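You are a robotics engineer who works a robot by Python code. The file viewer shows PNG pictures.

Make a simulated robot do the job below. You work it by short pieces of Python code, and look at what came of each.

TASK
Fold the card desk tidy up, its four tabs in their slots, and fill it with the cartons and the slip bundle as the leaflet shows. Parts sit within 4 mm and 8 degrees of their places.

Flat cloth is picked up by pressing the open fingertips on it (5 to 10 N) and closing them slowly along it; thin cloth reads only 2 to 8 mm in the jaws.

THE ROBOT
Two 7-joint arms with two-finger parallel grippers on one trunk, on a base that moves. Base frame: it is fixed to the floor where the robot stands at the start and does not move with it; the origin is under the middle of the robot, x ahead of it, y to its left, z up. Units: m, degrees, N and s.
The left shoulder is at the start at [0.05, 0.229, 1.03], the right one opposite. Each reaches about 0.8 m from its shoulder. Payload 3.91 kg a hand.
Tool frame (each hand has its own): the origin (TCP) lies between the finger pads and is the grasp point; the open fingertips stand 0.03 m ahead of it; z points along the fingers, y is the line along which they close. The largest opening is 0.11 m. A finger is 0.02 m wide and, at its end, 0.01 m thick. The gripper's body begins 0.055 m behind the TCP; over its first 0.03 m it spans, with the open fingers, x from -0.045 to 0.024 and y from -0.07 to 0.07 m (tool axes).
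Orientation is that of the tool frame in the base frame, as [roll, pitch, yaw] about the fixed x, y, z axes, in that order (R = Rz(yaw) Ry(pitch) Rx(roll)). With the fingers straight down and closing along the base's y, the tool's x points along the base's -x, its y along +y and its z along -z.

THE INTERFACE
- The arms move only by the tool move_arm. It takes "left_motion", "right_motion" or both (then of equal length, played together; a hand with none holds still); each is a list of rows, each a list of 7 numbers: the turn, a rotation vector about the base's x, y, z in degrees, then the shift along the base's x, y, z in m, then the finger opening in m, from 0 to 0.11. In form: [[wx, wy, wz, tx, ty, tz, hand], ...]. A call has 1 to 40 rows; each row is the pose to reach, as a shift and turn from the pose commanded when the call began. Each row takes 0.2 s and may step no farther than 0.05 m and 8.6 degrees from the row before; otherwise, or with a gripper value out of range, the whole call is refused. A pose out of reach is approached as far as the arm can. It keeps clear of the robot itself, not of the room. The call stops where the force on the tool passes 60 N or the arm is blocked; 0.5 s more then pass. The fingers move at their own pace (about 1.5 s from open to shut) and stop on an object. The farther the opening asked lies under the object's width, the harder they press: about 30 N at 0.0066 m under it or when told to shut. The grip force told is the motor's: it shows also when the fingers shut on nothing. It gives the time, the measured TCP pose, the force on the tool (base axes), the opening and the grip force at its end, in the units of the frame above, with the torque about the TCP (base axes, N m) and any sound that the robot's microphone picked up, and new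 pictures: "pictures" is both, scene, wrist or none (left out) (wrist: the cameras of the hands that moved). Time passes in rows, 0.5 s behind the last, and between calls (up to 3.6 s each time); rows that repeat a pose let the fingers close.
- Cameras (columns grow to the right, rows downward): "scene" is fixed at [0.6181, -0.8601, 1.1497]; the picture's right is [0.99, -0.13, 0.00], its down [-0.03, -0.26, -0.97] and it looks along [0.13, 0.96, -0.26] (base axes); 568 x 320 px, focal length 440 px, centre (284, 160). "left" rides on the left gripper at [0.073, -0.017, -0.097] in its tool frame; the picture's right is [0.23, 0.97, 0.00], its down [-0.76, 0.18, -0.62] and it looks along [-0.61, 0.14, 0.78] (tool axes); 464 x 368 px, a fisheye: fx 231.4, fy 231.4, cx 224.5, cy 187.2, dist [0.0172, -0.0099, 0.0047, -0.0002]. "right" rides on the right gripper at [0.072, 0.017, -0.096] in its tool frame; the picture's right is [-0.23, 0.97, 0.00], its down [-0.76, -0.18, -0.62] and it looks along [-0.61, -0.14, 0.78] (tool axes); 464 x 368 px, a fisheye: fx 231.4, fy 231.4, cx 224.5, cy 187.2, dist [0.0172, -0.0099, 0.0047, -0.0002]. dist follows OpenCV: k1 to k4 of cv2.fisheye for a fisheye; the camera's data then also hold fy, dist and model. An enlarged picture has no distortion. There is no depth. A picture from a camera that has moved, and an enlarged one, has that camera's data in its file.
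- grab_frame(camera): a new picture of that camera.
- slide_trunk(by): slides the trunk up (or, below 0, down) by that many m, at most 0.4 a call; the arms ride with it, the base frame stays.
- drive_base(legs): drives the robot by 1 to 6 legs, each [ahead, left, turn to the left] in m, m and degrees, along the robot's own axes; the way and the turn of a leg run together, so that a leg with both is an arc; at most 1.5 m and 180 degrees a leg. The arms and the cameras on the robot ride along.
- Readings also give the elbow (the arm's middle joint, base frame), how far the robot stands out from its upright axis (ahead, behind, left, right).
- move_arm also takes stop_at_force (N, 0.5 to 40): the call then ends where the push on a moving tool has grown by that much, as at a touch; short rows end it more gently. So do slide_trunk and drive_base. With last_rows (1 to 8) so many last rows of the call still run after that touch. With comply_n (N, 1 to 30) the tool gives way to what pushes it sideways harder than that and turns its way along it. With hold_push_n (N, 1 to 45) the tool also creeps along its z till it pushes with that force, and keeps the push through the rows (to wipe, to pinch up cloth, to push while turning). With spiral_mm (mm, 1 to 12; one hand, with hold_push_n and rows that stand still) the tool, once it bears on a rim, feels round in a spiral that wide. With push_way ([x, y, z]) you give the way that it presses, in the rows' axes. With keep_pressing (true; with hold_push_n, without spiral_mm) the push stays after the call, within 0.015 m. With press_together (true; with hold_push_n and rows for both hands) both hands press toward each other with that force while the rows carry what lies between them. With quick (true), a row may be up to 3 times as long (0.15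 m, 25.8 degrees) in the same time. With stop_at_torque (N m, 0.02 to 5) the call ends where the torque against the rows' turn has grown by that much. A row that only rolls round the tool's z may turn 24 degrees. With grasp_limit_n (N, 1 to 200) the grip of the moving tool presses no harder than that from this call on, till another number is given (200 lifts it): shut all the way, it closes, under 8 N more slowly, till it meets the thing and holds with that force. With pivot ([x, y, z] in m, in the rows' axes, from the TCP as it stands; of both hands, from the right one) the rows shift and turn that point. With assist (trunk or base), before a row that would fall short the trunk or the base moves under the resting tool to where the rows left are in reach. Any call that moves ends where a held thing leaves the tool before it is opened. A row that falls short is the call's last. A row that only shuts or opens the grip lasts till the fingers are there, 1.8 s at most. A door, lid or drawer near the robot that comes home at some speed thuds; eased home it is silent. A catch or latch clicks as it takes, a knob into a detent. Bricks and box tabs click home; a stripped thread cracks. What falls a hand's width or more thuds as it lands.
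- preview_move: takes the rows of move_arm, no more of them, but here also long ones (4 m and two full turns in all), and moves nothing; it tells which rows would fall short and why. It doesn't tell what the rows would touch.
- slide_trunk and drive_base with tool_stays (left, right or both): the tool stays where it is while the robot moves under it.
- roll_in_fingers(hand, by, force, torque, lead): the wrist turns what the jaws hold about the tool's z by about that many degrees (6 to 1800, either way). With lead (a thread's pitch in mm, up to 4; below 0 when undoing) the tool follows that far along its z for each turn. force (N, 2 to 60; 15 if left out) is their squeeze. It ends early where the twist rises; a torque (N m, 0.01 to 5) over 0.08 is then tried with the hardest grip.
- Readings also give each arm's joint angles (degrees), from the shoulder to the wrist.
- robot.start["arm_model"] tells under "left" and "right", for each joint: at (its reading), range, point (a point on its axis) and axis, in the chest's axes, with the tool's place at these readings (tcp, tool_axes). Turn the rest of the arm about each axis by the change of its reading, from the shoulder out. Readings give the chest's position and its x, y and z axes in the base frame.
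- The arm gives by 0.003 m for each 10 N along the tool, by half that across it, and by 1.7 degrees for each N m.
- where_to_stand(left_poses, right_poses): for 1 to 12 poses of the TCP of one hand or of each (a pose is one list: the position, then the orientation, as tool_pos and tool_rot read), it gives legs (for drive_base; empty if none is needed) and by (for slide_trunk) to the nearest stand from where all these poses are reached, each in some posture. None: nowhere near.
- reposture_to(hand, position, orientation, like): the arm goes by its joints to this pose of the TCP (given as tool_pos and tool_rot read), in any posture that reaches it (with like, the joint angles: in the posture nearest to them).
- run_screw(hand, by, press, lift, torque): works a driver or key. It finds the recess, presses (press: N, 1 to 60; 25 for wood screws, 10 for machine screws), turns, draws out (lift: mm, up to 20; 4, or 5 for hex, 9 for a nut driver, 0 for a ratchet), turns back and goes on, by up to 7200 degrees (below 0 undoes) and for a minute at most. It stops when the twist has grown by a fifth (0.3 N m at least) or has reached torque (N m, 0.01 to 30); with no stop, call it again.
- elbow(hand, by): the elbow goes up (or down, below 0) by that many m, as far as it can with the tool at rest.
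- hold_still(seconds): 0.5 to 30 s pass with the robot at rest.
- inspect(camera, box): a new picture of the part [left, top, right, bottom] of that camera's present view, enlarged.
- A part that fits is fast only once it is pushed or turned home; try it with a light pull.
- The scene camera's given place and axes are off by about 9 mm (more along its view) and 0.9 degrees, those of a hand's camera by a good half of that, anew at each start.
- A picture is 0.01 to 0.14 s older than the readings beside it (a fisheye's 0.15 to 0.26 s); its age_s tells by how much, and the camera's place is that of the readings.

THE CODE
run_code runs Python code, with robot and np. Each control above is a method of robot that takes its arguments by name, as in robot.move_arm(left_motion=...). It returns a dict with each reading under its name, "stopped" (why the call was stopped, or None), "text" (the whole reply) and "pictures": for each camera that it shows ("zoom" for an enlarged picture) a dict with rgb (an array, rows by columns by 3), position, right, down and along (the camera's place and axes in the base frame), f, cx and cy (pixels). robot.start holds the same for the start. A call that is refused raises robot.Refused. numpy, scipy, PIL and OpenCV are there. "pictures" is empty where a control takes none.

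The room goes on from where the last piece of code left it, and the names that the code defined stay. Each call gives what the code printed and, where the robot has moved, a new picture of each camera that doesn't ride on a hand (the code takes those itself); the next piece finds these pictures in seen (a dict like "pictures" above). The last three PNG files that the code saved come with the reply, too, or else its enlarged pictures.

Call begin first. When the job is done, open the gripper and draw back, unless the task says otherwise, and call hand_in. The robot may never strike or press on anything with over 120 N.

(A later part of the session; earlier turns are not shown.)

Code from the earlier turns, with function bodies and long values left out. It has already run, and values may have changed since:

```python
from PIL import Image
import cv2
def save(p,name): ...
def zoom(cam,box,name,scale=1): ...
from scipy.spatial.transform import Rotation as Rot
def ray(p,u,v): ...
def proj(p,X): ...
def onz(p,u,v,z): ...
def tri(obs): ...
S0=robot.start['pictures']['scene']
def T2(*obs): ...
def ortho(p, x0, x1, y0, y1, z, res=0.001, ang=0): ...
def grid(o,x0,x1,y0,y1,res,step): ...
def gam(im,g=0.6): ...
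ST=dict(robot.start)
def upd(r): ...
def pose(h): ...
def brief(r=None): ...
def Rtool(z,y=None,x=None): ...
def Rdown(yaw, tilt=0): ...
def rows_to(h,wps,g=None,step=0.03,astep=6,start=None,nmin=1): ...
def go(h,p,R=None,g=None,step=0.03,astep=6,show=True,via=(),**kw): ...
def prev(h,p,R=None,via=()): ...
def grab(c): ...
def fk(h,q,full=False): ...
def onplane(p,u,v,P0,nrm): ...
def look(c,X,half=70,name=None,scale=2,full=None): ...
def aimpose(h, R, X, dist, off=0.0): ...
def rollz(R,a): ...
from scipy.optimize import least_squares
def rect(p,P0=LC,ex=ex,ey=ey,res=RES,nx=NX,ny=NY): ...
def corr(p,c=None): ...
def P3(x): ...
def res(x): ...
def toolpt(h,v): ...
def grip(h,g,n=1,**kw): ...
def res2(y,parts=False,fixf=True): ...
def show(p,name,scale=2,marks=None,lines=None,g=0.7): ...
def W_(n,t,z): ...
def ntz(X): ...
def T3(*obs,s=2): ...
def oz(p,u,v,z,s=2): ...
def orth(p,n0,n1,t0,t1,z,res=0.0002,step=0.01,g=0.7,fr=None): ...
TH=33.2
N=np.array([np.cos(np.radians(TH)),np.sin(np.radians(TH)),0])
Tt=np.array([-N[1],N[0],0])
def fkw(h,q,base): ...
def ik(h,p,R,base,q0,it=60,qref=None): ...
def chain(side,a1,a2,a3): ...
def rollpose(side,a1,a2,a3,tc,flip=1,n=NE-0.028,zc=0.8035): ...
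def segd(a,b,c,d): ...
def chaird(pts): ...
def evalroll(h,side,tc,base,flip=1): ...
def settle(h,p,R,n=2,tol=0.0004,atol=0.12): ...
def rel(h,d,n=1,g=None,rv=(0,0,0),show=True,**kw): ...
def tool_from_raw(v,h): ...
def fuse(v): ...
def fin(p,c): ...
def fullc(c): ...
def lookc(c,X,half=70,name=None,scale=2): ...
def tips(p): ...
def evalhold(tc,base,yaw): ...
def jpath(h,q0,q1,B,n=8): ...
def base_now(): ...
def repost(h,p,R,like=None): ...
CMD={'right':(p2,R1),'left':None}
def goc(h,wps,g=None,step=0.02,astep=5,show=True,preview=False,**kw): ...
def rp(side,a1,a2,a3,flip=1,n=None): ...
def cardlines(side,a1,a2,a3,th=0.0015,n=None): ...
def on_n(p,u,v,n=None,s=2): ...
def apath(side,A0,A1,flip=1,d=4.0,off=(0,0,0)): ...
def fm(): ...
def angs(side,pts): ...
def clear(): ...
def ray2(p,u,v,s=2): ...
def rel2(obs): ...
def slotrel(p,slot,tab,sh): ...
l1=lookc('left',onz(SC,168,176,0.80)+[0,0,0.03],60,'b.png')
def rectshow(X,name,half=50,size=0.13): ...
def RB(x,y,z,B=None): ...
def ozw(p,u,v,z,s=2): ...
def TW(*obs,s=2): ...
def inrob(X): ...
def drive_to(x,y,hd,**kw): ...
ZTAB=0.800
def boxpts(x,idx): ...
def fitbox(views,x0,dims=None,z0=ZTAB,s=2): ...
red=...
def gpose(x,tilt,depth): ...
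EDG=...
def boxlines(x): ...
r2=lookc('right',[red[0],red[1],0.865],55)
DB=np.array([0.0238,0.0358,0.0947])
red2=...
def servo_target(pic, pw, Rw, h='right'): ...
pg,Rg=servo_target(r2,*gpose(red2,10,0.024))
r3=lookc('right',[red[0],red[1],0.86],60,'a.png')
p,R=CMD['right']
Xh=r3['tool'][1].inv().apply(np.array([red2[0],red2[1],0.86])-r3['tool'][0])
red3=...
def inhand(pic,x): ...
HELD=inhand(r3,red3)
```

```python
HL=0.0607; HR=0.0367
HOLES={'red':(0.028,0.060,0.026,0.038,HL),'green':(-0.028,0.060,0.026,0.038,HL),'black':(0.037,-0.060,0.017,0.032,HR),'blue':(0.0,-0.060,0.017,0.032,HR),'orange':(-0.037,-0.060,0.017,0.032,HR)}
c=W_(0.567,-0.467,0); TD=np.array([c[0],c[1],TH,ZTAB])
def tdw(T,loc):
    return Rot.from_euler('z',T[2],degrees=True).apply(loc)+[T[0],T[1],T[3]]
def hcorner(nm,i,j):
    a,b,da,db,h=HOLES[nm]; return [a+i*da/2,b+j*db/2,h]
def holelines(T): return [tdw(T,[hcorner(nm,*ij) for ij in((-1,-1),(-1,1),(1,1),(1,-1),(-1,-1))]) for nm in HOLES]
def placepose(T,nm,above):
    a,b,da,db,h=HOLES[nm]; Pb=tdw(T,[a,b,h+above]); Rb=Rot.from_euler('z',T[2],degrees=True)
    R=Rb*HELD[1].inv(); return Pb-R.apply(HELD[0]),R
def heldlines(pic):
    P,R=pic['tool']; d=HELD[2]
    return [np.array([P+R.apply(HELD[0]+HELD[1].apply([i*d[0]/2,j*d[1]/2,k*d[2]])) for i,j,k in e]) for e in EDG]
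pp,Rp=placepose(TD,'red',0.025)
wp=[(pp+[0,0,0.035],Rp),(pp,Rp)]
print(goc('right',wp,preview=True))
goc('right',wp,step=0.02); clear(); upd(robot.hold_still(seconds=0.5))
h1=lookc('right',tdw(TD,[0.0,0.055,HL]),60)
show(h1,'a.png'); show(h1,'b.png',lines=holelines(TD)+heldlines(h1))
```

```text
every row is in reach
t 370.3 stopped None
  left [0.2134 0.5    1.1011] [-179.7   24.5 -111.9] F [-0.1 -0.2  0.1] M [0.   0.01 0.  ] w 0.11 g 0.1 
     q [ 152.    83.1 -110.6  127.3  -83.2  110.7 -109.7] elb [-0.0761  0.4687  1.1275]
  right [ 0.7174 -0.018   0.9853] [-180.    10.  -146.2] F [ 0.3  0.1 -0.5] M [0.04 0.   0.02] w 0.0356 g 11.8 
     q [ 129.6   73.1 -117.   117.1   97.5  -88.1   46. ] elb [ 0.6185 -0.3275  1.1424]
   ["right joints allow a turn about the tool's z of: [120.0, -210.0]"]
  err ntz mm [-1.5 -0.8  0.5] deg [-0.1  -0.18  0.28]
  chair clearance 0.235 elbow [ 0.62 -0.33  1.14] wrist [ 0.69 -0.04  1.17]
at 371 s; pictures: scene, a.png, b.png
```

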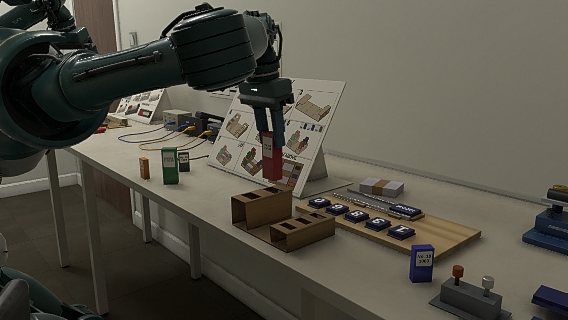

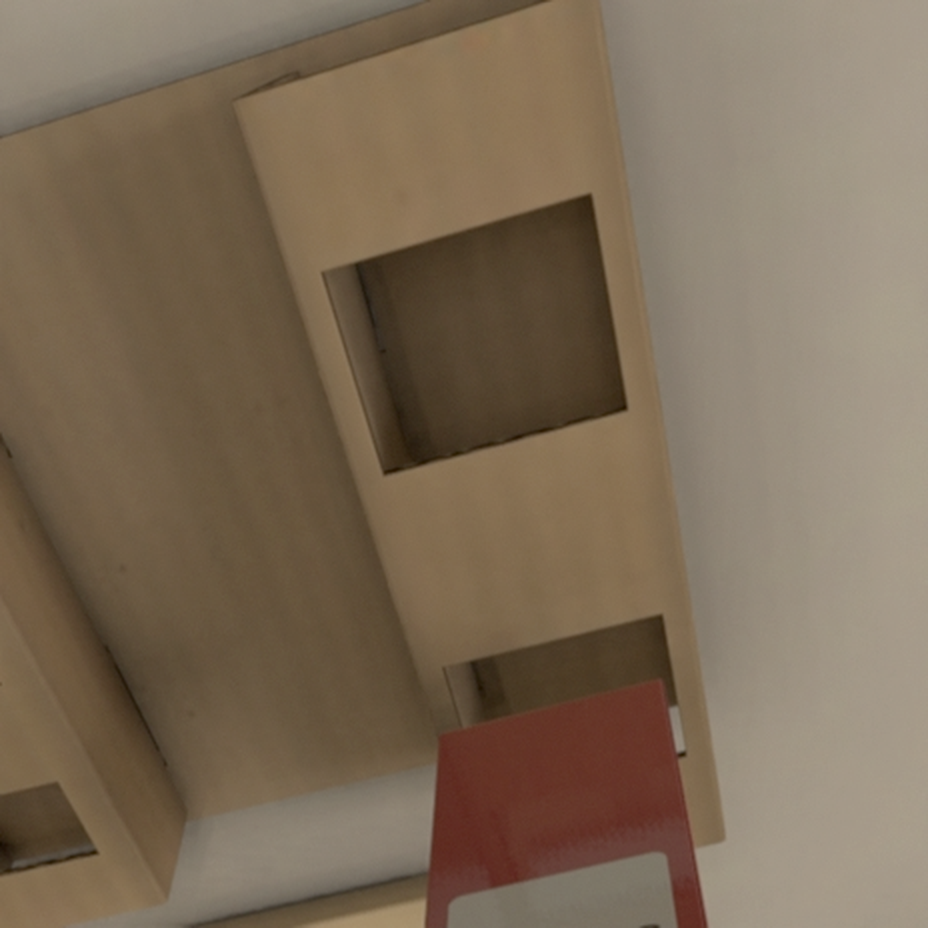

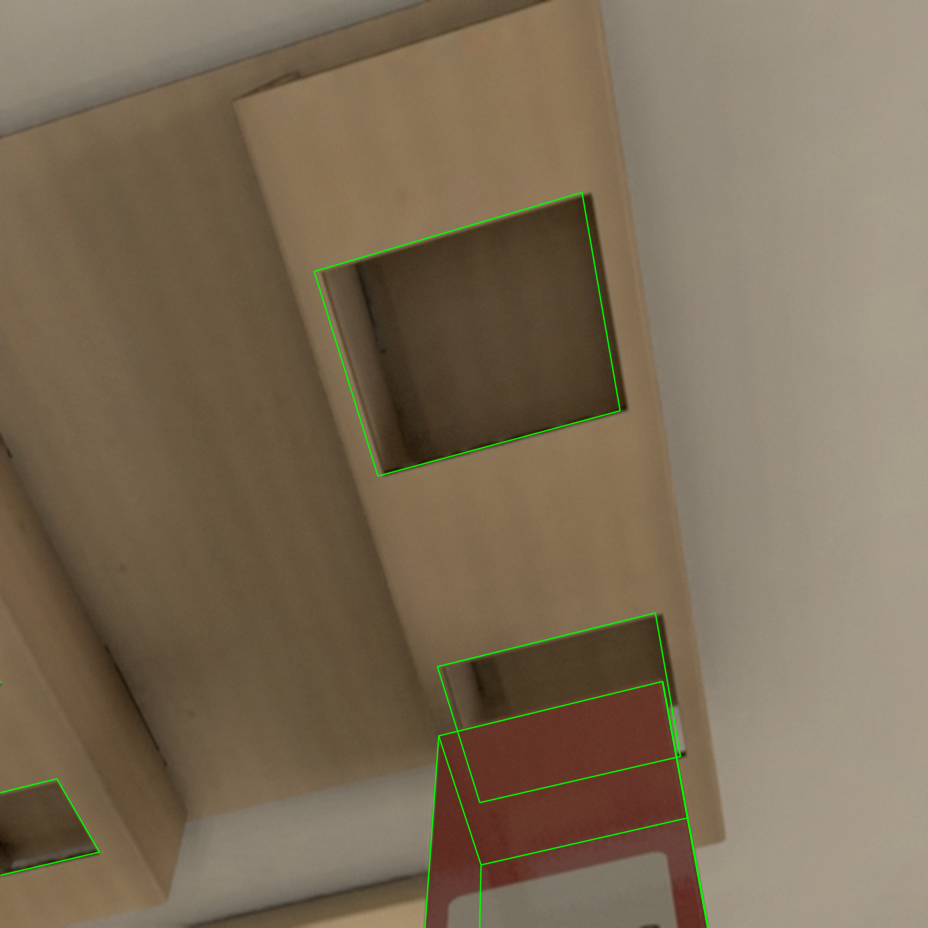

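```python
from scipy.ndimage import map_coordinates, gaussian_filter
def fit_tidy(pic,T0,names,occl=(),rng=0.002,it=3,verbose=True):
    g=gaussian_filter(np.log(pic['rgb'].astype(float).mean(2)+5),0.7); H,Wd=g.shape
    mask=np.zeros((H,Wd),np.uint8)
    for pts_ in occl: cv2.fillConvexPoly(mask,cv2.convexHull(np.round(proj(pic,pts_)).astype(np.int32)),1)
    mask=cv2.dilate(mask,np.ones((7,7),np.uint8)); T=T0.copy()
    for k in range(it):
        obs=[]
        for nm in names:
            a,b,da,db,h=HOLES[nm]
            for ax,sg in((0,-1),(0,1),(1,-1),(1,1)):
                for u in np.linspace(-0.4,0.4,12):
                    loc=np.array([a+sg*da/2,b+u*db,h]) if ax==0 else np.array([a+u*da,b+sg*db/2,h])
                    nr=np.zeros(3); nr[ax]=sg; d=np.linspace(-rng,rng,41)
                    uv=proj(pic,tdw(T,loc+d[:,None]*nr))
                    if (uv<2).any() or (uv[:,0]>Wd-3).any() or (uv[:,1]>H-3).any() or mask[uv[:,1].astype(int),uv[:,0].astype(int)].any(): continue
                    pr_=map_coordinates(g,[uv[:,1],uv[:,0]],order=1); gr=np.gradient(pr_); j=gr.argmax()
                    if j in(0,40) or pr_[min(j+6,40)]-pr_[max(j-6,0)]<0.2: continue
                    w=np.clip(gr-0.5*gr[j],0,None)*(np.abs(np.arange(41)-j)<7); dj=(w*d).sum()/w.sum()
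                    obs.append((proj(pic,tdw(T,loc+dj*nr))[0],loc,ax))
        rays=[ray(pic,*o[0]) for o in obs]
        def f(x):
            Rz=Rot.from_euler('z',x[2],degrees=True).inv(); out=[]
            for (o,dd),(uv,loc,ax) in zip(rays,obs):
                X=o+dd*(x[3]+loc[2]-o[2])/dd[2]; out.append((Rz.apply(X-[x[0],x[1],x[3]])[ax]-loc[ax])/0.00015)
            return np.r_[out,(x[3]-ZTAB)/0.0004]
        r=least_squares(f,T,loss='soft_l1',x_scale=[.001,.001,1,.001]); T=r.x; rng=0.0012
    if verbose: print('tidy ntz',ntz([T[0],T[1],T[3]]),'yaw %.2f'%T[2],'n',len(obs),'med res mm %.3f'%(np.median(np.abs(r.fun))*0.15))
    return T
def heldcorners(pic): return np.vstack(heldlines(pic))
def fingerhulls(pic):
    P,R=pic['tool']; w=pic['w']
    return [np.array([P+R.apply([sx*0.012,s*(w/2+dy),z]) for sx in(-1,1) for dy in(0,0.016) for z in(0.03,-0.03)]) for s in(-1,1)]
def gap(pic,T,nm):
    P,R=pic['tool']; a,b,da,db,h=HOLES[nm]; Rz=Rot.from_euler('z',T[2],degrees=True)
    d=Rz.inv().apply(P+R.apply(HELD[0])-tdw(T,[a,b,h])); e=(Rz.inv()*R*HELD[1]).as_rotvec(degrees=True)
    print('carton bottom - hole (depth,left,up) mm',(d*1000).round(2),'turn deg',e.round(2)); return d
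TD=fit_tidy(h1,TD,['red','green'],[heldcorners(h1)]); gap(h1,TD,'red')
pp,Rp=servo_target(h1,*placepose(TD,'red',0.004))
goc('right',[(pp+[0,0,0.008],Rp),(pp,Rp)],step=0.004,show=False); upd(robot.hold_still(seconds=0.5))
h2=lookc('right',tdw(TD,[0.005,0.06,HL]),48)
TD=fit_tidy(h2,TD,['red','green'],[heldcorners(h2)]); gap(h2,TD,'red')
show(h2,'a.png',lines=holelines(TD)+heldlines(h2))
s2_=lookc('scene',tdw(TD,[0.028,0.06,HL]),(46,26)); show(s2_,'b.png')
```

```text
tidy ntz [ 0.5671 -0.4659  0.8009] yaw 33.23 n 65 med res mm 0.121
carton bottom - hole (depth,left,up) mm [-1.52 -0.86 24.67] turn deg [-0.08 -0.16  0.18]
tidy ntz [ 0.5669 -0.4653  0.8011] yaw 33.25 n 54 med res mm 0.094
carton bottom - hole (depth,left,up) mm [ 0.67 -0.16  3.79] turn deg [-0.14 -0.06 -0.39]
at 373 s; pictures: scene, a.png, b.png
```

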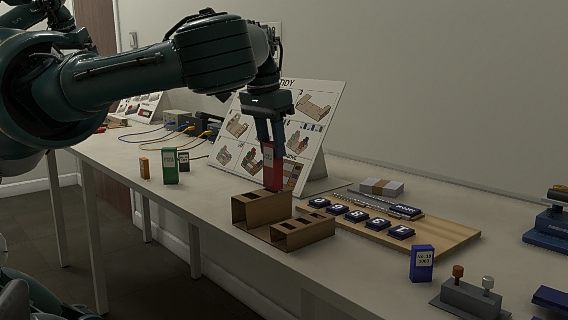

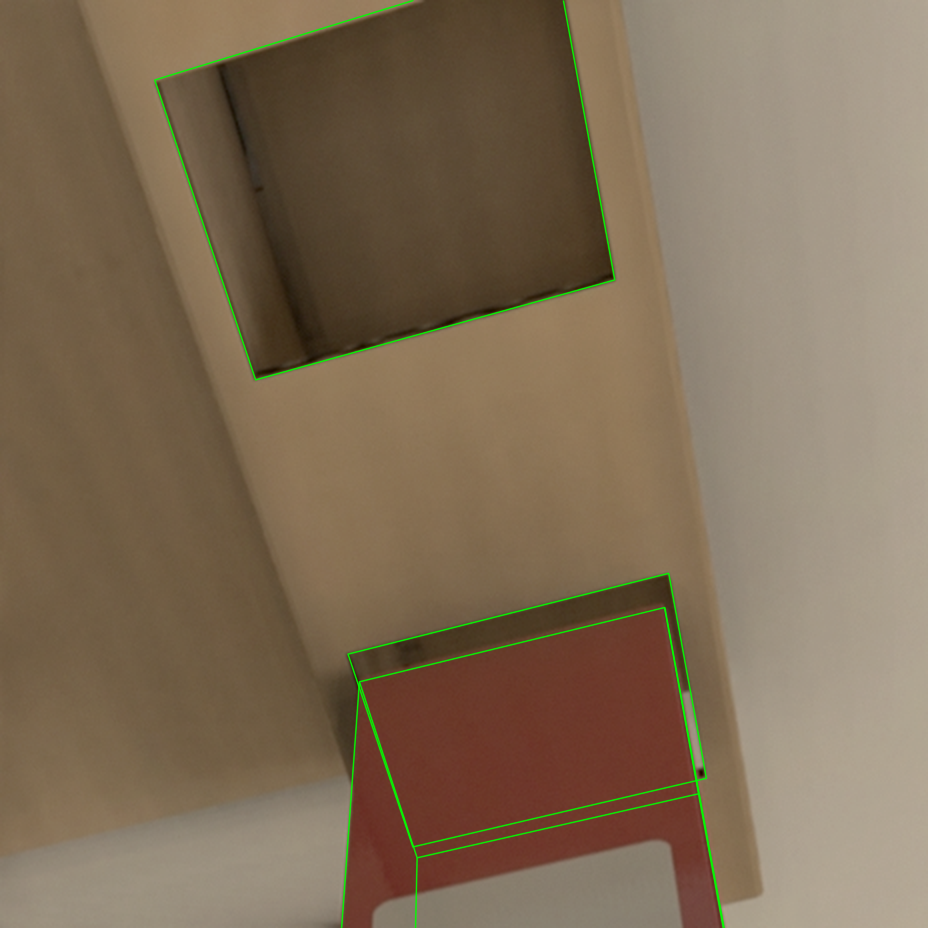

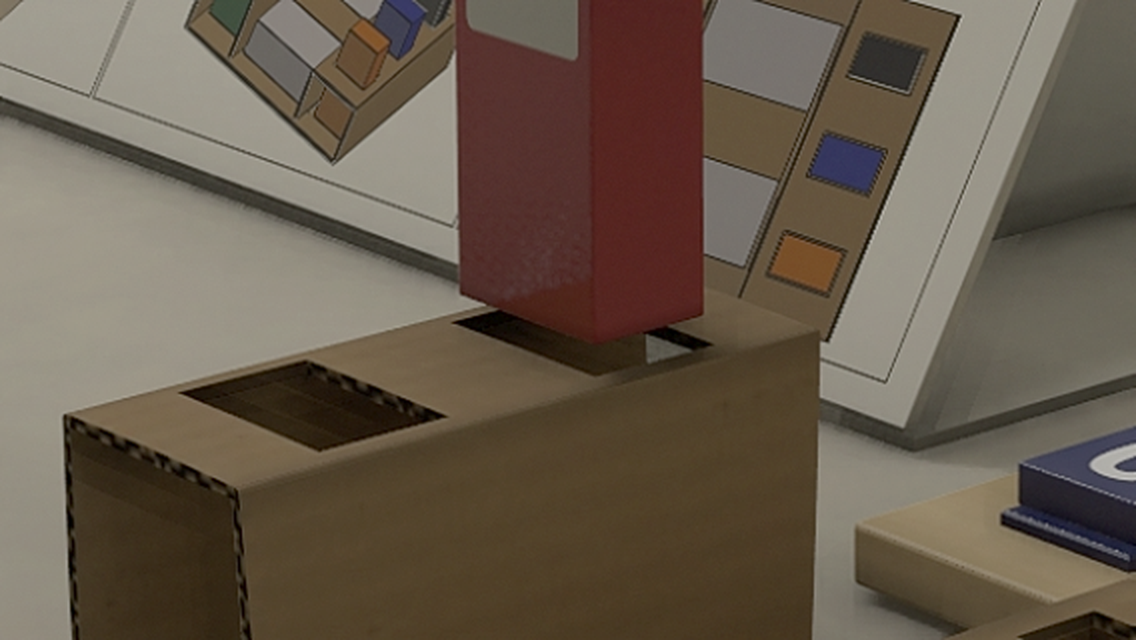

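```python
p,R=CMD['right']
r=goc('right',[(p+[0,0,-0.012]-0.0002*N,R)],step=0.001,stop_at_force=2.5); fm()
h2=lookc('right',tdw(TD,[0.005,0.06,HL]),48)
TD=fit_tidy(h2,TD,['red','green'],[heldcorners(h2)]); gap(h2,TD,'red')
s2_=lookc('scene',tdw(TD,[0.028,0.06,HL]),(46,26),'b.png')
```

```text
t 375.9 stopped None
  left [0.2134 0.5    1.1012] [-179.7   24.5 -111.9] F [ 1.1  0.3 -0.1] M [ 0.03 -0.02 -0.02] w 0.11 g 0.0 
     q [ 152.    83.1 -110.6  127.3  -83.2  110.7 -109.7] elb [-0.0761  0.4687  1.1275]
  right [ 0.7188 -0.016   0.9534] [-179.9   10.1 -146.9] F [-0.1 -0.1 -0.8] M [-0.02  0.03  0.01] w 0.0356 g 11.8 
     q [ 125.4   73.8 -118.4  118.3   93.7  -84.    47.4] elb [ 0.6195 -0.3276  1.1324]
   ["right joints allow a turn about the tool's z of: [120.0, -220.0]"]
  err ntz mm [-0.8 -0.6  1.3] deg [-0.29 -0.44 -0.26]
   R F ntz [-0.17  0.05 -0.73] M ntz [-0.     0.036  0.03 ] | L F [ 0.22  0.1  -0.17] M [ 0.01  0.   -0.05] w 0.0356 []
tidy ntz [ 0.5674 -0.4652  0.8017] yaw 33.26 n 38 med res mm 0.073
carton bottom - hole (depth,left,up) mm [ 0.57 -1.28 -8.7 ] turn deg [-0.16 -0.14 -0.5 ]
at 377 s; pictures: scene, b.png
```

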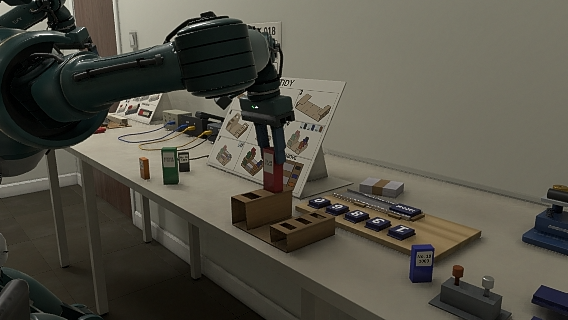

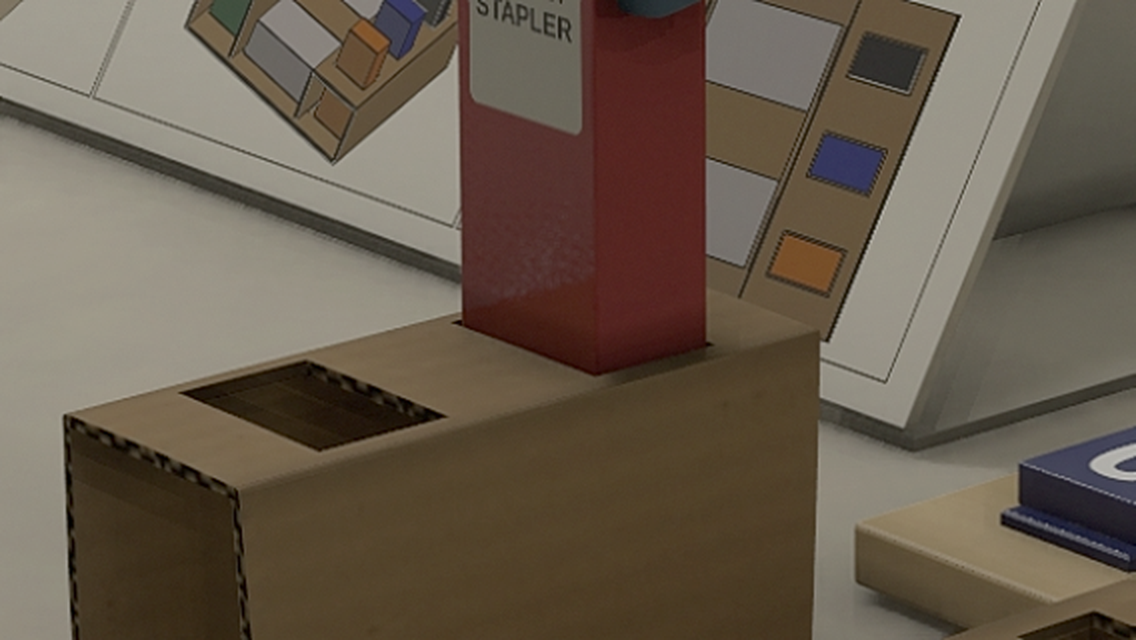

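```python
p,R=CMD['right']
r=goc('right',[(p+[0,0,-0.005]+0.0007*Tt,R),(p+[0,0,-0.044]+0.0007*Tt,R)],step=0.003,stop_at_force=4,show=False); fm()
r=rel('right',[0,0,-0.010],14,stop_at_force=2.5); fm(); CMD['right']=pose('right')
h2=lookc('right',tdw(TD,[0.005,0.06,HL]),60,'a.png')
TD=fit_tidy(h2,TD,['red','green'],[heldcorners(h2)]+fingerhulls(h2)); d=gap(h2,TD,'red')
```

```text
R F ntz [ 0.07  0.07 -0.57] M ntz [-0.025  0.016 -0.02 ] | L F [ 0.   -0.05  0.15] M [-0.03 -0.01  0.01] w 0.0356 []
t 383.6 stopped stopped in row 12 (right hand): the force on the tool changed by as much as was asked; the commanded pose now lies on the row's line, as far along as the tool got
  left [0.2133 0.5001 1.1012] [-179.7   24.5 -111.9] F [-0.1  0.5  0.3] M [0.02 0.02 0.05] w 0.11 g 0.1 
     q [ 152.    83.1 -110.6  127.3  -83.2  110.7 -109.7] elb [-0.0761  0.4687  1.1275]
  right [ 0.7173 -0.014   0.9024] [-179.9    9.9 -146.8] F [-0.2  0.6  0.1] M [-0.02  0.    0.  ] w 0.0356 g 11.3 
     q [ 118.8   74.1 -120.7  119.5   87.6  -77.3   49.2] elb [ 0.6249 -0.3236  1.1178]
   ["right joints allow a turn about the tool's z of: [120.0, -220.0]", "stopped in row 12 (right hand): the force on the tool changed by as much as was asked; the commanded pose now lies on the row's line, as far along as the tool got"]
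   R F ntz [ 0.37 -0.23  0.31] M ntz [-0.008  0.005 -0.02 ] | L F [-0.08  0.26 -0.06] M [-0.03  0.02  0.  ] w 0.0356 []
tidy ntz [ 0.5657 -0.4658  0.8009] yaw 33.12 n 33 med res mm 0.027
carton bottom - hole (depth,left,up) mm [  0.92   0.63 -58.96] turn deg [-0.12 -0.08 -0.31]
at 384 s; pictures: scene, a.png
```

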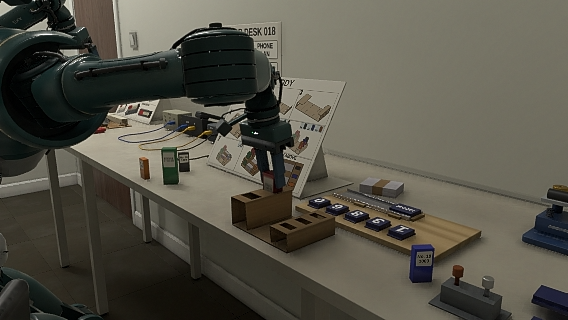

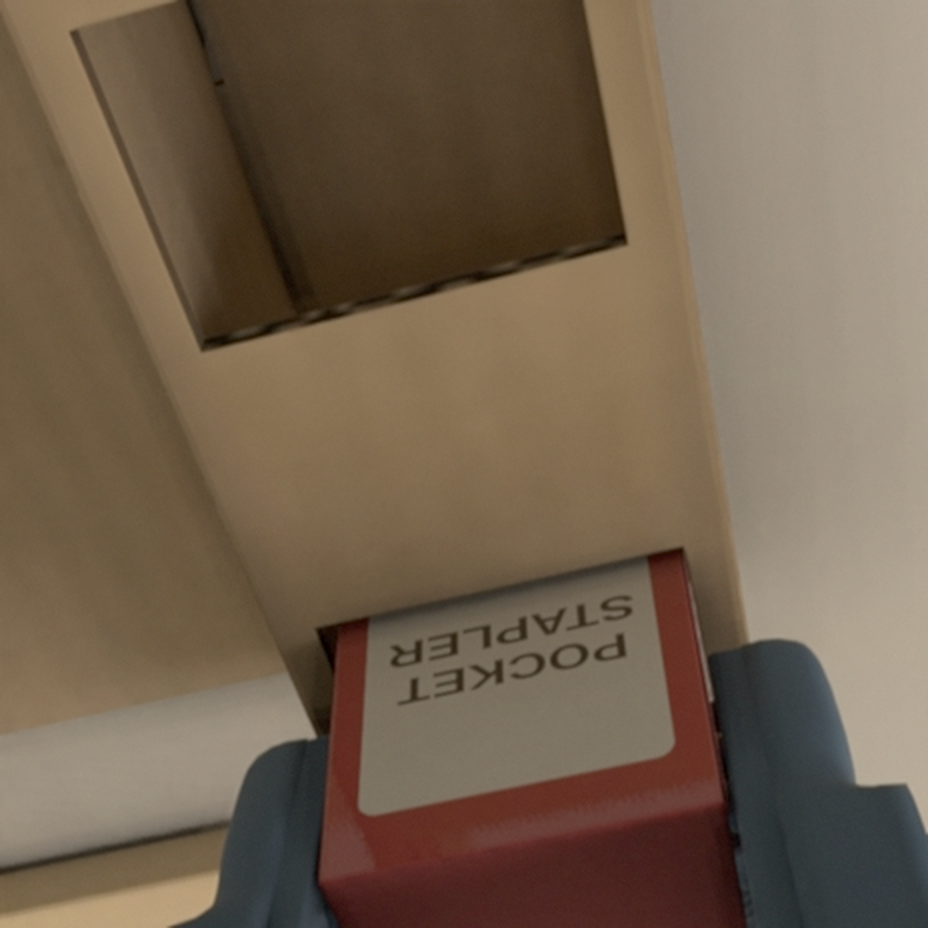

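```python
grip('right',0.052); p,R=CMD['right']
goc('right',[(p+[0,0,0.09],R)],step=0.012,show=False)
c=W_(0.55,-0.04,0)
green=fitbox([(l1,[(-1,-1,0,479,62),(-1,1,0,621,126),(1,-1,0,433,140),(-1,-1,1,466,331),(-1,1,1,643,402),(1,-1,1,409,420),(1,1,1,582,486)])],[c[0],c[1],80,*DB],dims=DB)
c=W_(0.51,0.05,0)
orange=fitbox([(l1,[(1,-1,0,678,376),(-1,-1,0,736,370),(1,-1,1,694,533),(-1,-1,1,758,527),(1,1,1,702,621),(-1,1,1,765,616)])],[c[0],c[1],30,0.015,0.03,0.056])
a_,b_=ozw(l1,213,421,ZTAB),ozw(l1,327,440,ZTAB); e=b_-a_; yb=np.degrees(np.arctan2(e[1],e[0]))-90
cb=(a_+b_)/2+0.0075*np.array([np.cos(np.radians(yb)),np.sin(np.radians(yb)),0]); black=np.r_[cb[:2],yb%360,orange[3:]]; print(ntz(cb),yb,np.linalg.norm(e))
pg,Rg=gpose(green,10,0.024)
wp=[(W_(0.55,-0.25,1.0),Rdown(55,10)),(pg+[0,0,0.05],Rg)]
print(goc('right',wp+[(pg,Rg)],preview=True))
for x_ in(black,orange):
    pq,Rq=gpose(x_,10,0.016); print(goc('right',wp+[(pq+[0,0,0.1],Rq),(pq,Rq)],preview=True,step=0.04,astep=8))
```

```text
ntz [ 0.5475 -0.0403  0.7998] yaw 85.66 dims [23.4777 35.7595 94.6876] offs [ 0.   0.  -0.2] rms 0.70
ntz [0.5158 0.0513 0.8   ] yaw 30.61 dims [14.6098 29.808  55.0628] offs [-0.  0. -0.] rms 0.37
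[0.6311 0.0432 0.8   ] -259.6225638382856 0.029569547057711514
every row is in reach
every row is in reach
every row is in reach
at 388 s; pictures: scene
```

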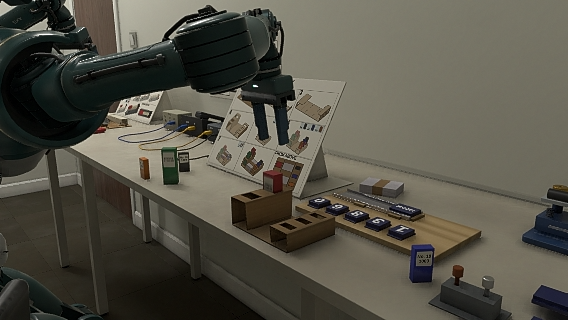

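```python
DS=np.array([0.0148,0.0298,0.055])
goc('right',wp,g=0.06,step=0.025); upd(robot.hold_still(seconds=0.5))
g1=lookc('right',[green[0],green[1],0.862],55)
show(g1,'a.png',lines=boxlines(green),marks=tips(g1)); show(g1,'b.png')
```

```text
t 391.3 stopped None
  left [0.2134 0.5    1.1012] [-179.7   24.5 -111.9] F [-0.1  0.  -0.3] M [ 0.01  0.01 -0.03] w 0.11 g 0.1 
     q [ 152.    83.1 -110.6  127.3  -83.2  110.7 -109.7] elb [-0.0761  0.4687  1.1275]
  right [0.4807 0.2627 0.9492] [180.    9.7 -94.4] F [-0.4 -0.6  0. ] M [-0.02  0.01  0.  ] w 0.0596 g 0.1 
     q [ 112.2   14.8 -102.7  105.5  102.8  -70.8   40.5] elb [ 0.6293 -0.0235  1.1881]
   ["right joints allow a turn about the tool's z of: [170.0, -210.0]"]
  err ntz mm [ 0.4 -0.7 -0.2] deg [-0.24  0.18 -0.06]
at 392 s; pictures: scene, a.png, b.png
```

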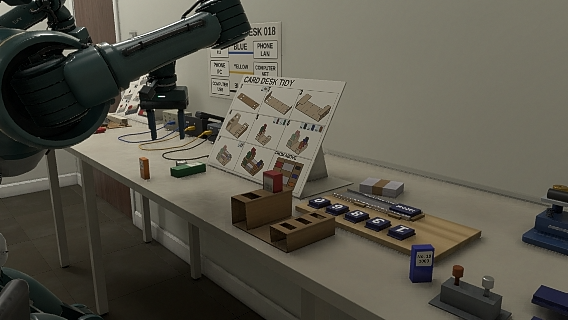

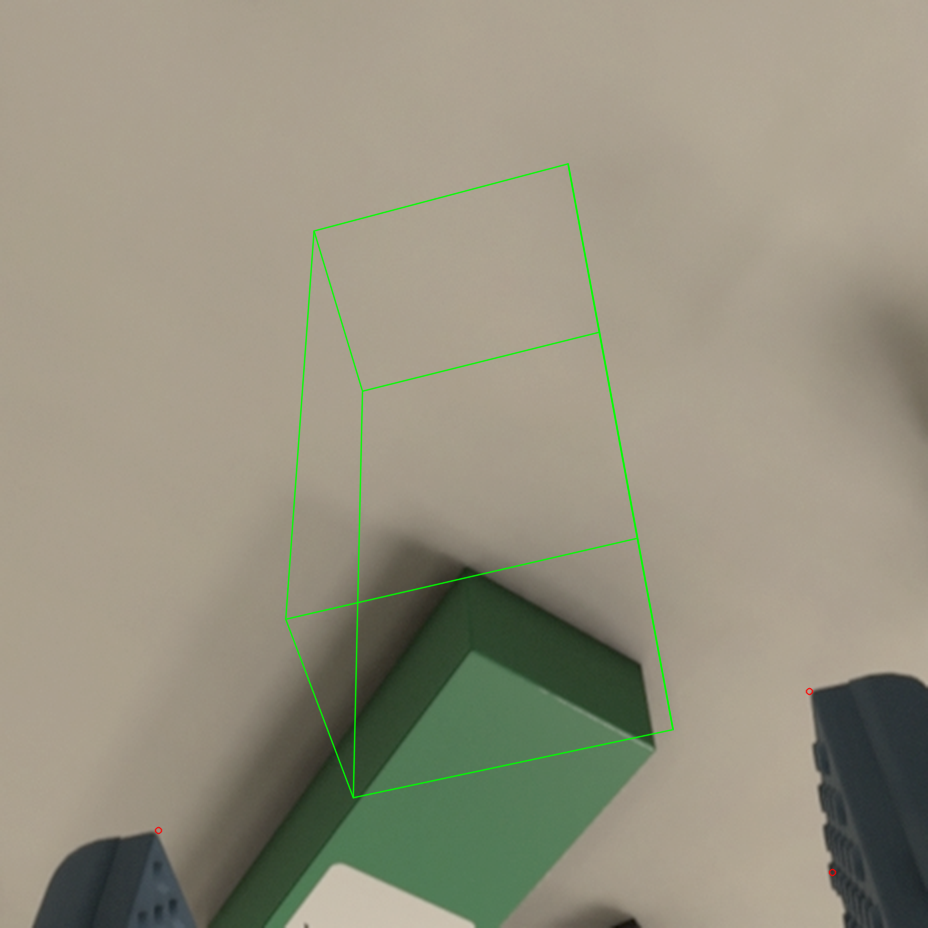

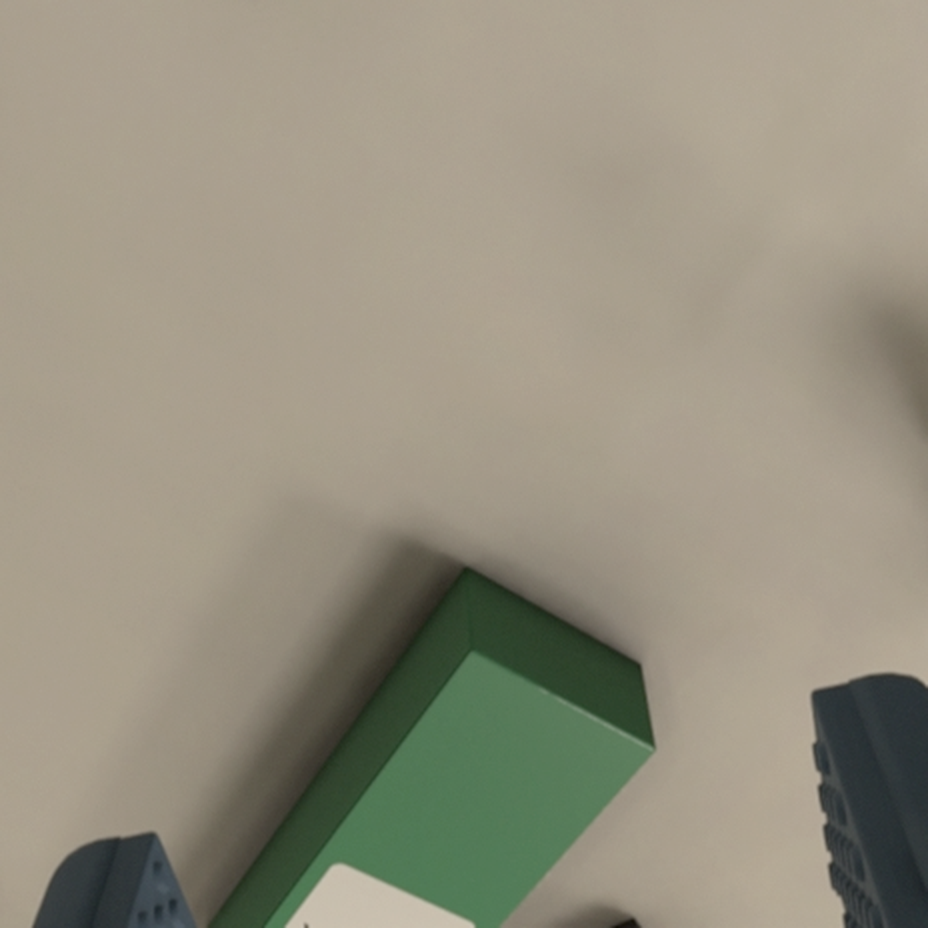

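```python
s1=lookc('scene',W_(0.57,0.03,0.85),(62,35),'a.png')
g2=lookc('right',W_(0.58,0.03,0.81),90,'b.png')
print(ST['text'])
print(np.array(rows_to('right',wp,0.06,0.025,5,start=(p+[0,0,0.09],R)))[:,3:6]+p+[0,0,0.09])
```

```text
time: 391.8
left_tool_pos: [0.2133, 0.5001, 1.1012]
left_tool_rot: [-179.7, 24.5, -111.9]
left_ft_force: [0.3, 0.5, 0.1]
left_mean force: [0.36, 0.5, 0.02]
left_moment: [-0.02, -0.01, 0.02]
left_gripper_width: 0.11
left_grasp_force: 0.1
left_joint angles: [152.0, 83.1, -110.6, 127.3, -83.2, 110.7, -109.7]
left_elbow: [-0.0761, 0.4687, 1.1275]
right_tool_pos: [0.4808, 0.2627, 0.9492]
right_tool_rot: [180.0, 9.7, -94.4]
right_ft_force: [0.0, -0.1, -0.3]
right_mean force: [-0.06, 0.2, -0.17]
right_moment: [-0.02, -0.01, -0.02]
right_gripper_width: 0.0596
right_grasp_force: 0.1
right_joint angles: [112.2, 14.8, -102.7, 105.6, 102.8, -70.7, 40.5]
right_elbow: [0.6293, -0.0235, 1.1881]
trunk travel left (down, up): [-0.3, 0.203]
robot x, y, heading: [0.1899, -0.0032, 37.8]
stands out: [0.444, 0.295, 0.599, 0.345]
chest position: [0.1876, -0.0017, 1.0788]
chest axes: [[0.7877, 0.616, 0.0], [-0.616, 0.7877, 0.0], [0.0, 0.0, 1.0]]
[[0.7001 0.0011 0.9935]
 [0.683  0.0163 0.9946]
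 [0.6658 0.0314 0.9957]
 [0.6486 0.0466 0.9967]
 [0.6315 0.0617 0.9978]
 [0.6143 0.0768 0.9989]
 [0.5971 0.092  1.    ]
 [0.5841 0.111  0.9944]
 [0.5711 0.13   0.9888]
 [0.5581 0.149  0.9831]
 [0.545  0.168  0.9775]
 [0.532  0.187  0.9719]
 [0.519  0.206  0.9663]
 [0.506  0.225  0.9607]
 [0.493  0.2441 0.955 ]
 [0.48   0.2631 0.9494]]
at 392 s; pictures: a.png, b.png
```

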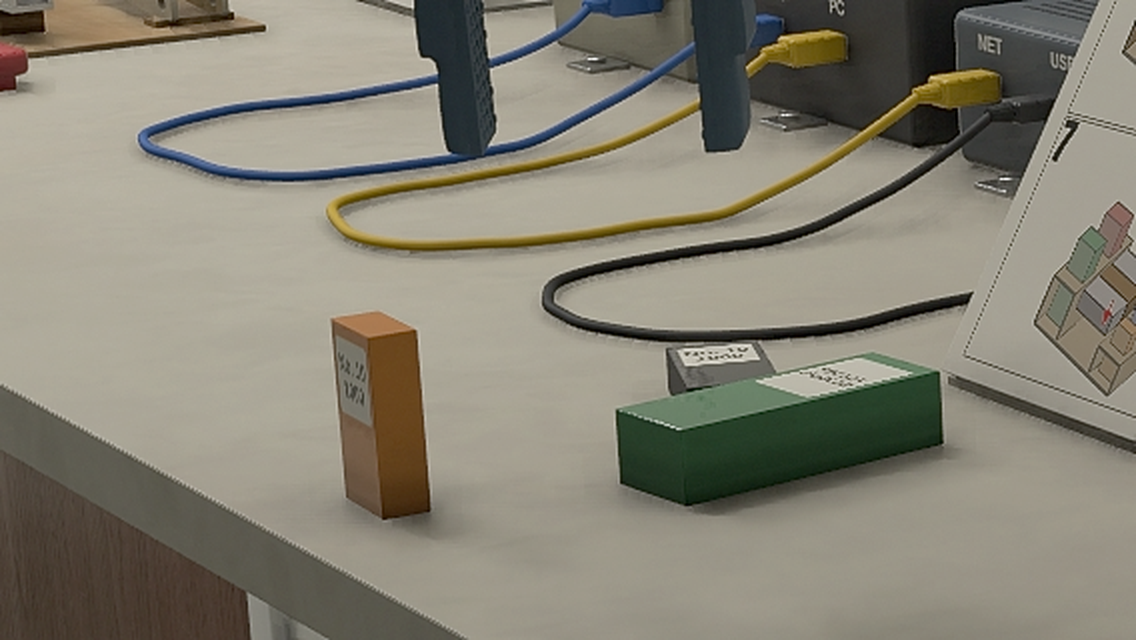

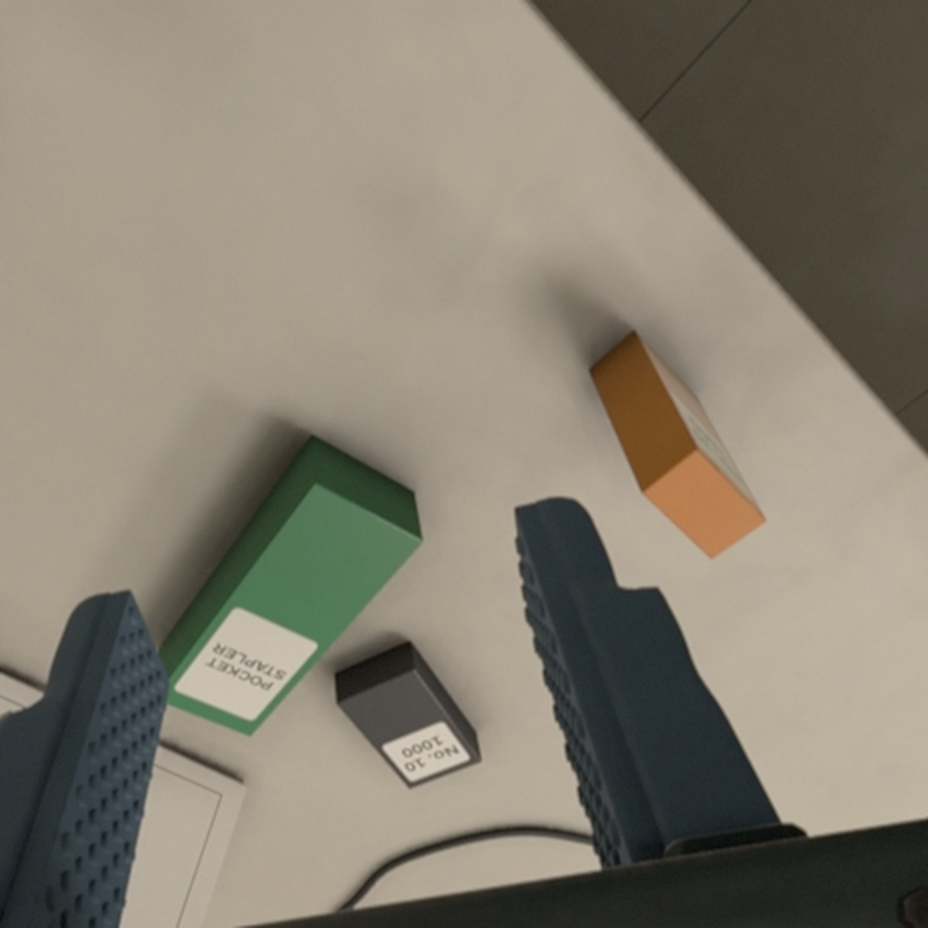

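```python
# lying boxes: depth axis = the carton's long axis (toward its top), height = its thickness
GL=np.array([DB[2],DB[1],DB[0]]); BL_=np.array([DS[2],DS[1],DS[0]])
c=W_(0.6,0.0,0)
gl=fitbox([(g2,[(-1,-1,0,312,436),(-1,1,0,415,491),(-1,-1,1,317,485),(-1,1,1,422,540),(1,1,1,250,736)]),
 (s1,[(-1,1,1,615,409),(-1,-1,1,683,429),(-1,-1,0,687,505),(-1,1,0,619,483),(1,-1,1,940,371),(1,-1,0,944,443),(1,1,1,874,352)])],[c[0],c[1],48,*GL],dims=GL)
c=W_(0.63,0.08,0)
bl_=fitbox([(g2,[(-1,-1,1,337,704),(-1,1,1,418,668),(-1,1,0,409,641),(-1,-1,0,335,673),(1,-1,1,411,787),(1,1,1,481,759)])],[c[0],c[1],100,*BL_],dims=BL_)
or2=fitbox([(g2,[(1,-1,0,589,370),(-1,-1,0,633,330),(1,-1,1,643,491),(-1,-1,1,697,446),(1,1,1,713,558),(-1,1,1,766,519)])],orange[:6],dims=DS)
now=grab('scene')['rgb'].astype(int); d=np.abs(cv2.GaussianBlur(now.astype(np.float32),(0,0),1)-cv2.GaussianBlur(S0['rgb'].astype(np.float32),(0,0),1)).max(2)
Image.fromarray(np.clip(d*6,0,255).astype(np.uint8)).resize((1136,640)).save('a.png')
```

```text
ntz [0.6277 0.0112 0.7996] yaw 39.00 dims [94.7126 35.5116 23.5734] offs [-0.   0.  -0.4  0.3 -0.1  0.3] rms 0.88
ntz [0.6457 0.0838 0.7996] yaw 102.94 dims [54.8602 29.6917 14.5912] offs [ 0.   0.  -0.4] rms 1.17
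ntz [0.5155 0.0496 0.7998] yaw 31.02 dims [14.5897 29.7685 54.9527] offs [-0.  -0.  -0.2] rms 0.75
at 392 s; pictures: a.png
```

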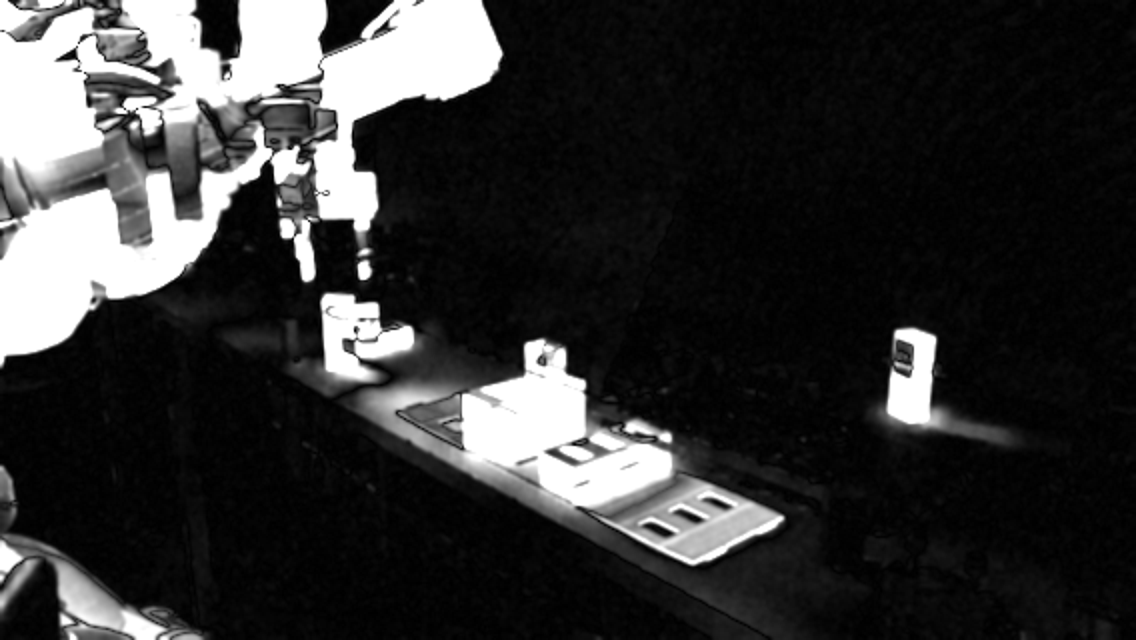

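```python
def slow(h,wps,g=None,step=0.012,astep=4,chunk=8,**kw):
    # long moves in short calls, with the elbow printed in between
    p0,R0=CMD[h]; rows=rows_to(h,wps,g,step,astep,start=CMD[h])
    W=[(p0+np.array(r[3:6]),Rot.from_rotvec(r[:3],degrees=True)*R0) for r in rows]
    for i in range(0,len(W),chunk):
        r=goc(h,W[i:i+chunk],g=g,step=0.05,astep=8.5,show=False,**kw)
        print('   ntz',ntz(pose(h)[0]).round(3),'q',np.array(ST[h+'_joint angles']).round(0),'elb',np.array(ST[h+'_elbow']).round(2),'chest z',ST['chest position'][2],[l for l in r['text'].split('\n') if 'heard' in l or 'short' in l])
        if r['stopped'] or 'short' in r['text']: print('STOP',r['text']); return False
    return True
pg,Rg=gpose(gl,0,DB[0]-0.004); print(ntz(pg))
pA=W_(0.60,-0.11,pg[2]); 
chk=[(pg+[0,0,0.09],Rg),(pg,Rg),(pg+[0,0,0.09],Rg),(pA+[0,0,0.09],Rdown(147)),(pA+[0,0,0.09],Rdown(255)),(pA,Rdown(255))]
print(goc('right',chk[:4],preview=True,step=0.045,astep=8.5))
print(goc('right',[chk[2]]+chk[3:],preview=True,step=0.045,astep=8.5))
slow('right',[(CMD['right'][0]+[0,0,0.02],None),(pg+[0,0,0.10],Rg),(pg+[0,0,0.06],Rg)],g=0.052); upd(robot.hold_still(seconds=0.5))
g3=lookc('right',[gl[0],gl[1],0.815],70)
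show(g3,'a.png',lines=boxlines(gl)+boxlines(bl_),marks=tips(g3))
```

```text
[0.6277 0.0112 0.8326]
every row is in reach
every row is in reach
   ntz [ 0.586 -0.017  0.949] q [ 112.    6. -105.   89.  109.  -75.   54.] elb [0.61 0.01 1.19] chest z 1.0785 []
   ntz [0.627 0.009 0.912] q [ 105.   -3. -108.   69.  112.  -78.   66.] elb [0.58 0.06 1.15] chest z 1.0786 []
   ntz [0.628 0.01  0.891] q [ 104.   -4. -111.   69.  112.  -76.   66.] elb [0.58 0.06 1.15] chest z 1.0811 []
at 398 s; pictures: scene, a.png
```

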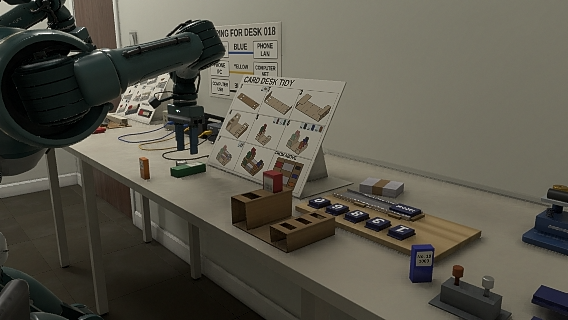

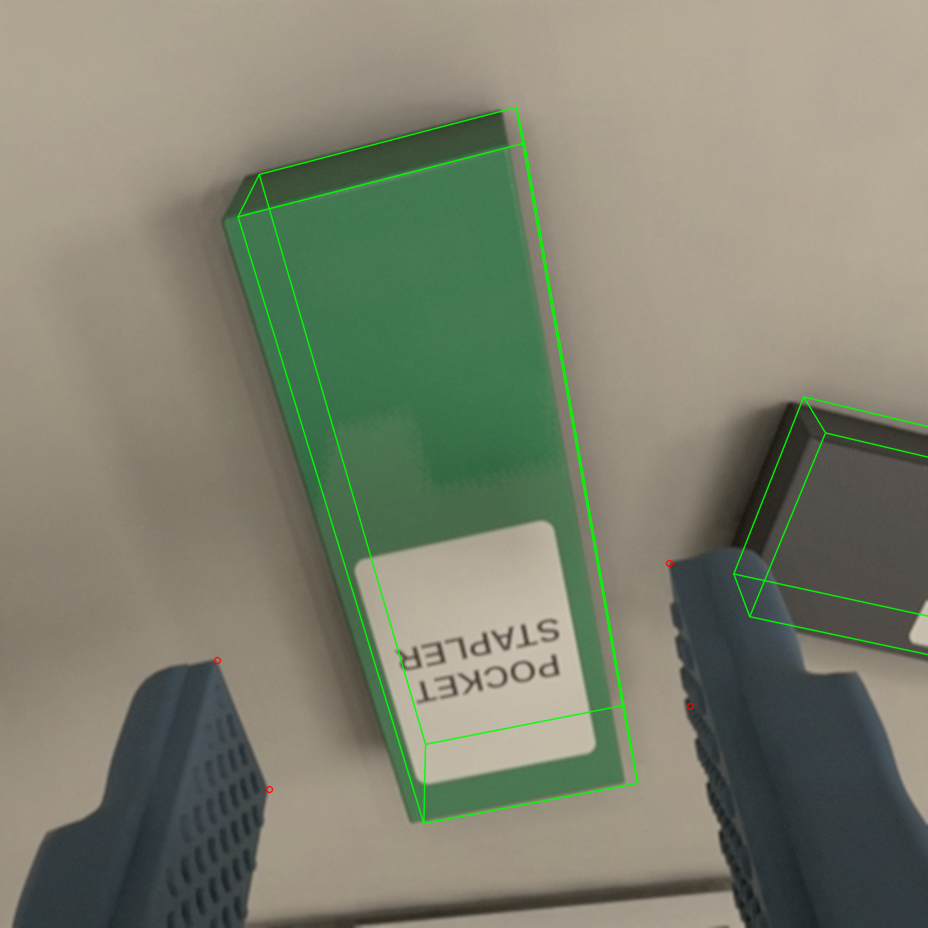

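```python
gl2=fitbox([(g3,[(-1,-1,0,246,175),(-1,1,0,502,110),(-1,-1,1,222,219),(-1,1,1,509,146),(1,1,1,625,784),(1,-1,1,411,823)])],gl[:6],dims=GL)
pg,Rg=servo_target(g3,*gpose(gl2,0,DB[0]-0.004))
r=goc('right',[(pg+[0,0,0.035],Rg)],g=0.046,step=0.006,show=False)
r=goc('right',[(pg,Rg)],step=0.004,stop_at_force=3,show=False); fm()
grip('right',0.0,grasp_limit_n=14); fm()
goc('right',[(pg+[0,0,0.01],Rg)],step=0.003,show=False)
slow('right',[(pg+[0,0,0.09],Rg)]); fm()
g4=lookc('right',toolpt('right',[0,0,0.02]),80,'a.png')
```

```text
ntz [0.6277 0.0093 0.7996] yaw 38.88 dims [94.6349 35.6347 23.7905] offs [ 0.  -0.  -0.4] rms 0.50
   R F ntz [-0.5   0.03 -0.71] M ntz [0.03  0.028 0.   ] | L F [-0.29 -0.19  0.02] M [ 0.    0.02 -0.02] w 0.0463 []
   R F ntz [ 0.44 -0.1  -0.17] M ntz [ 0.006 -0.028  0.02 ] | L F [-0.25 -0.06 -0.29] M [ 0.01 -0.03  0.  ] w 0.0355 []
   ntz [0.628 0.011 0.925] q [ 107.   -4. -109.   69.  113.  -79.   67.] elb [0.58 0.06 1.17] chest z 1.0822 []
   R F ntz [ 0.29  0.04 -0.7 ] M ntz [ 0.011 -0.019 -0.02 ] | L F [ 0.12 -0.02  0.07] M [-0.02 -0.01  0.02] w 0.0355 []
at 407 s; pictures: scene, a.png
```

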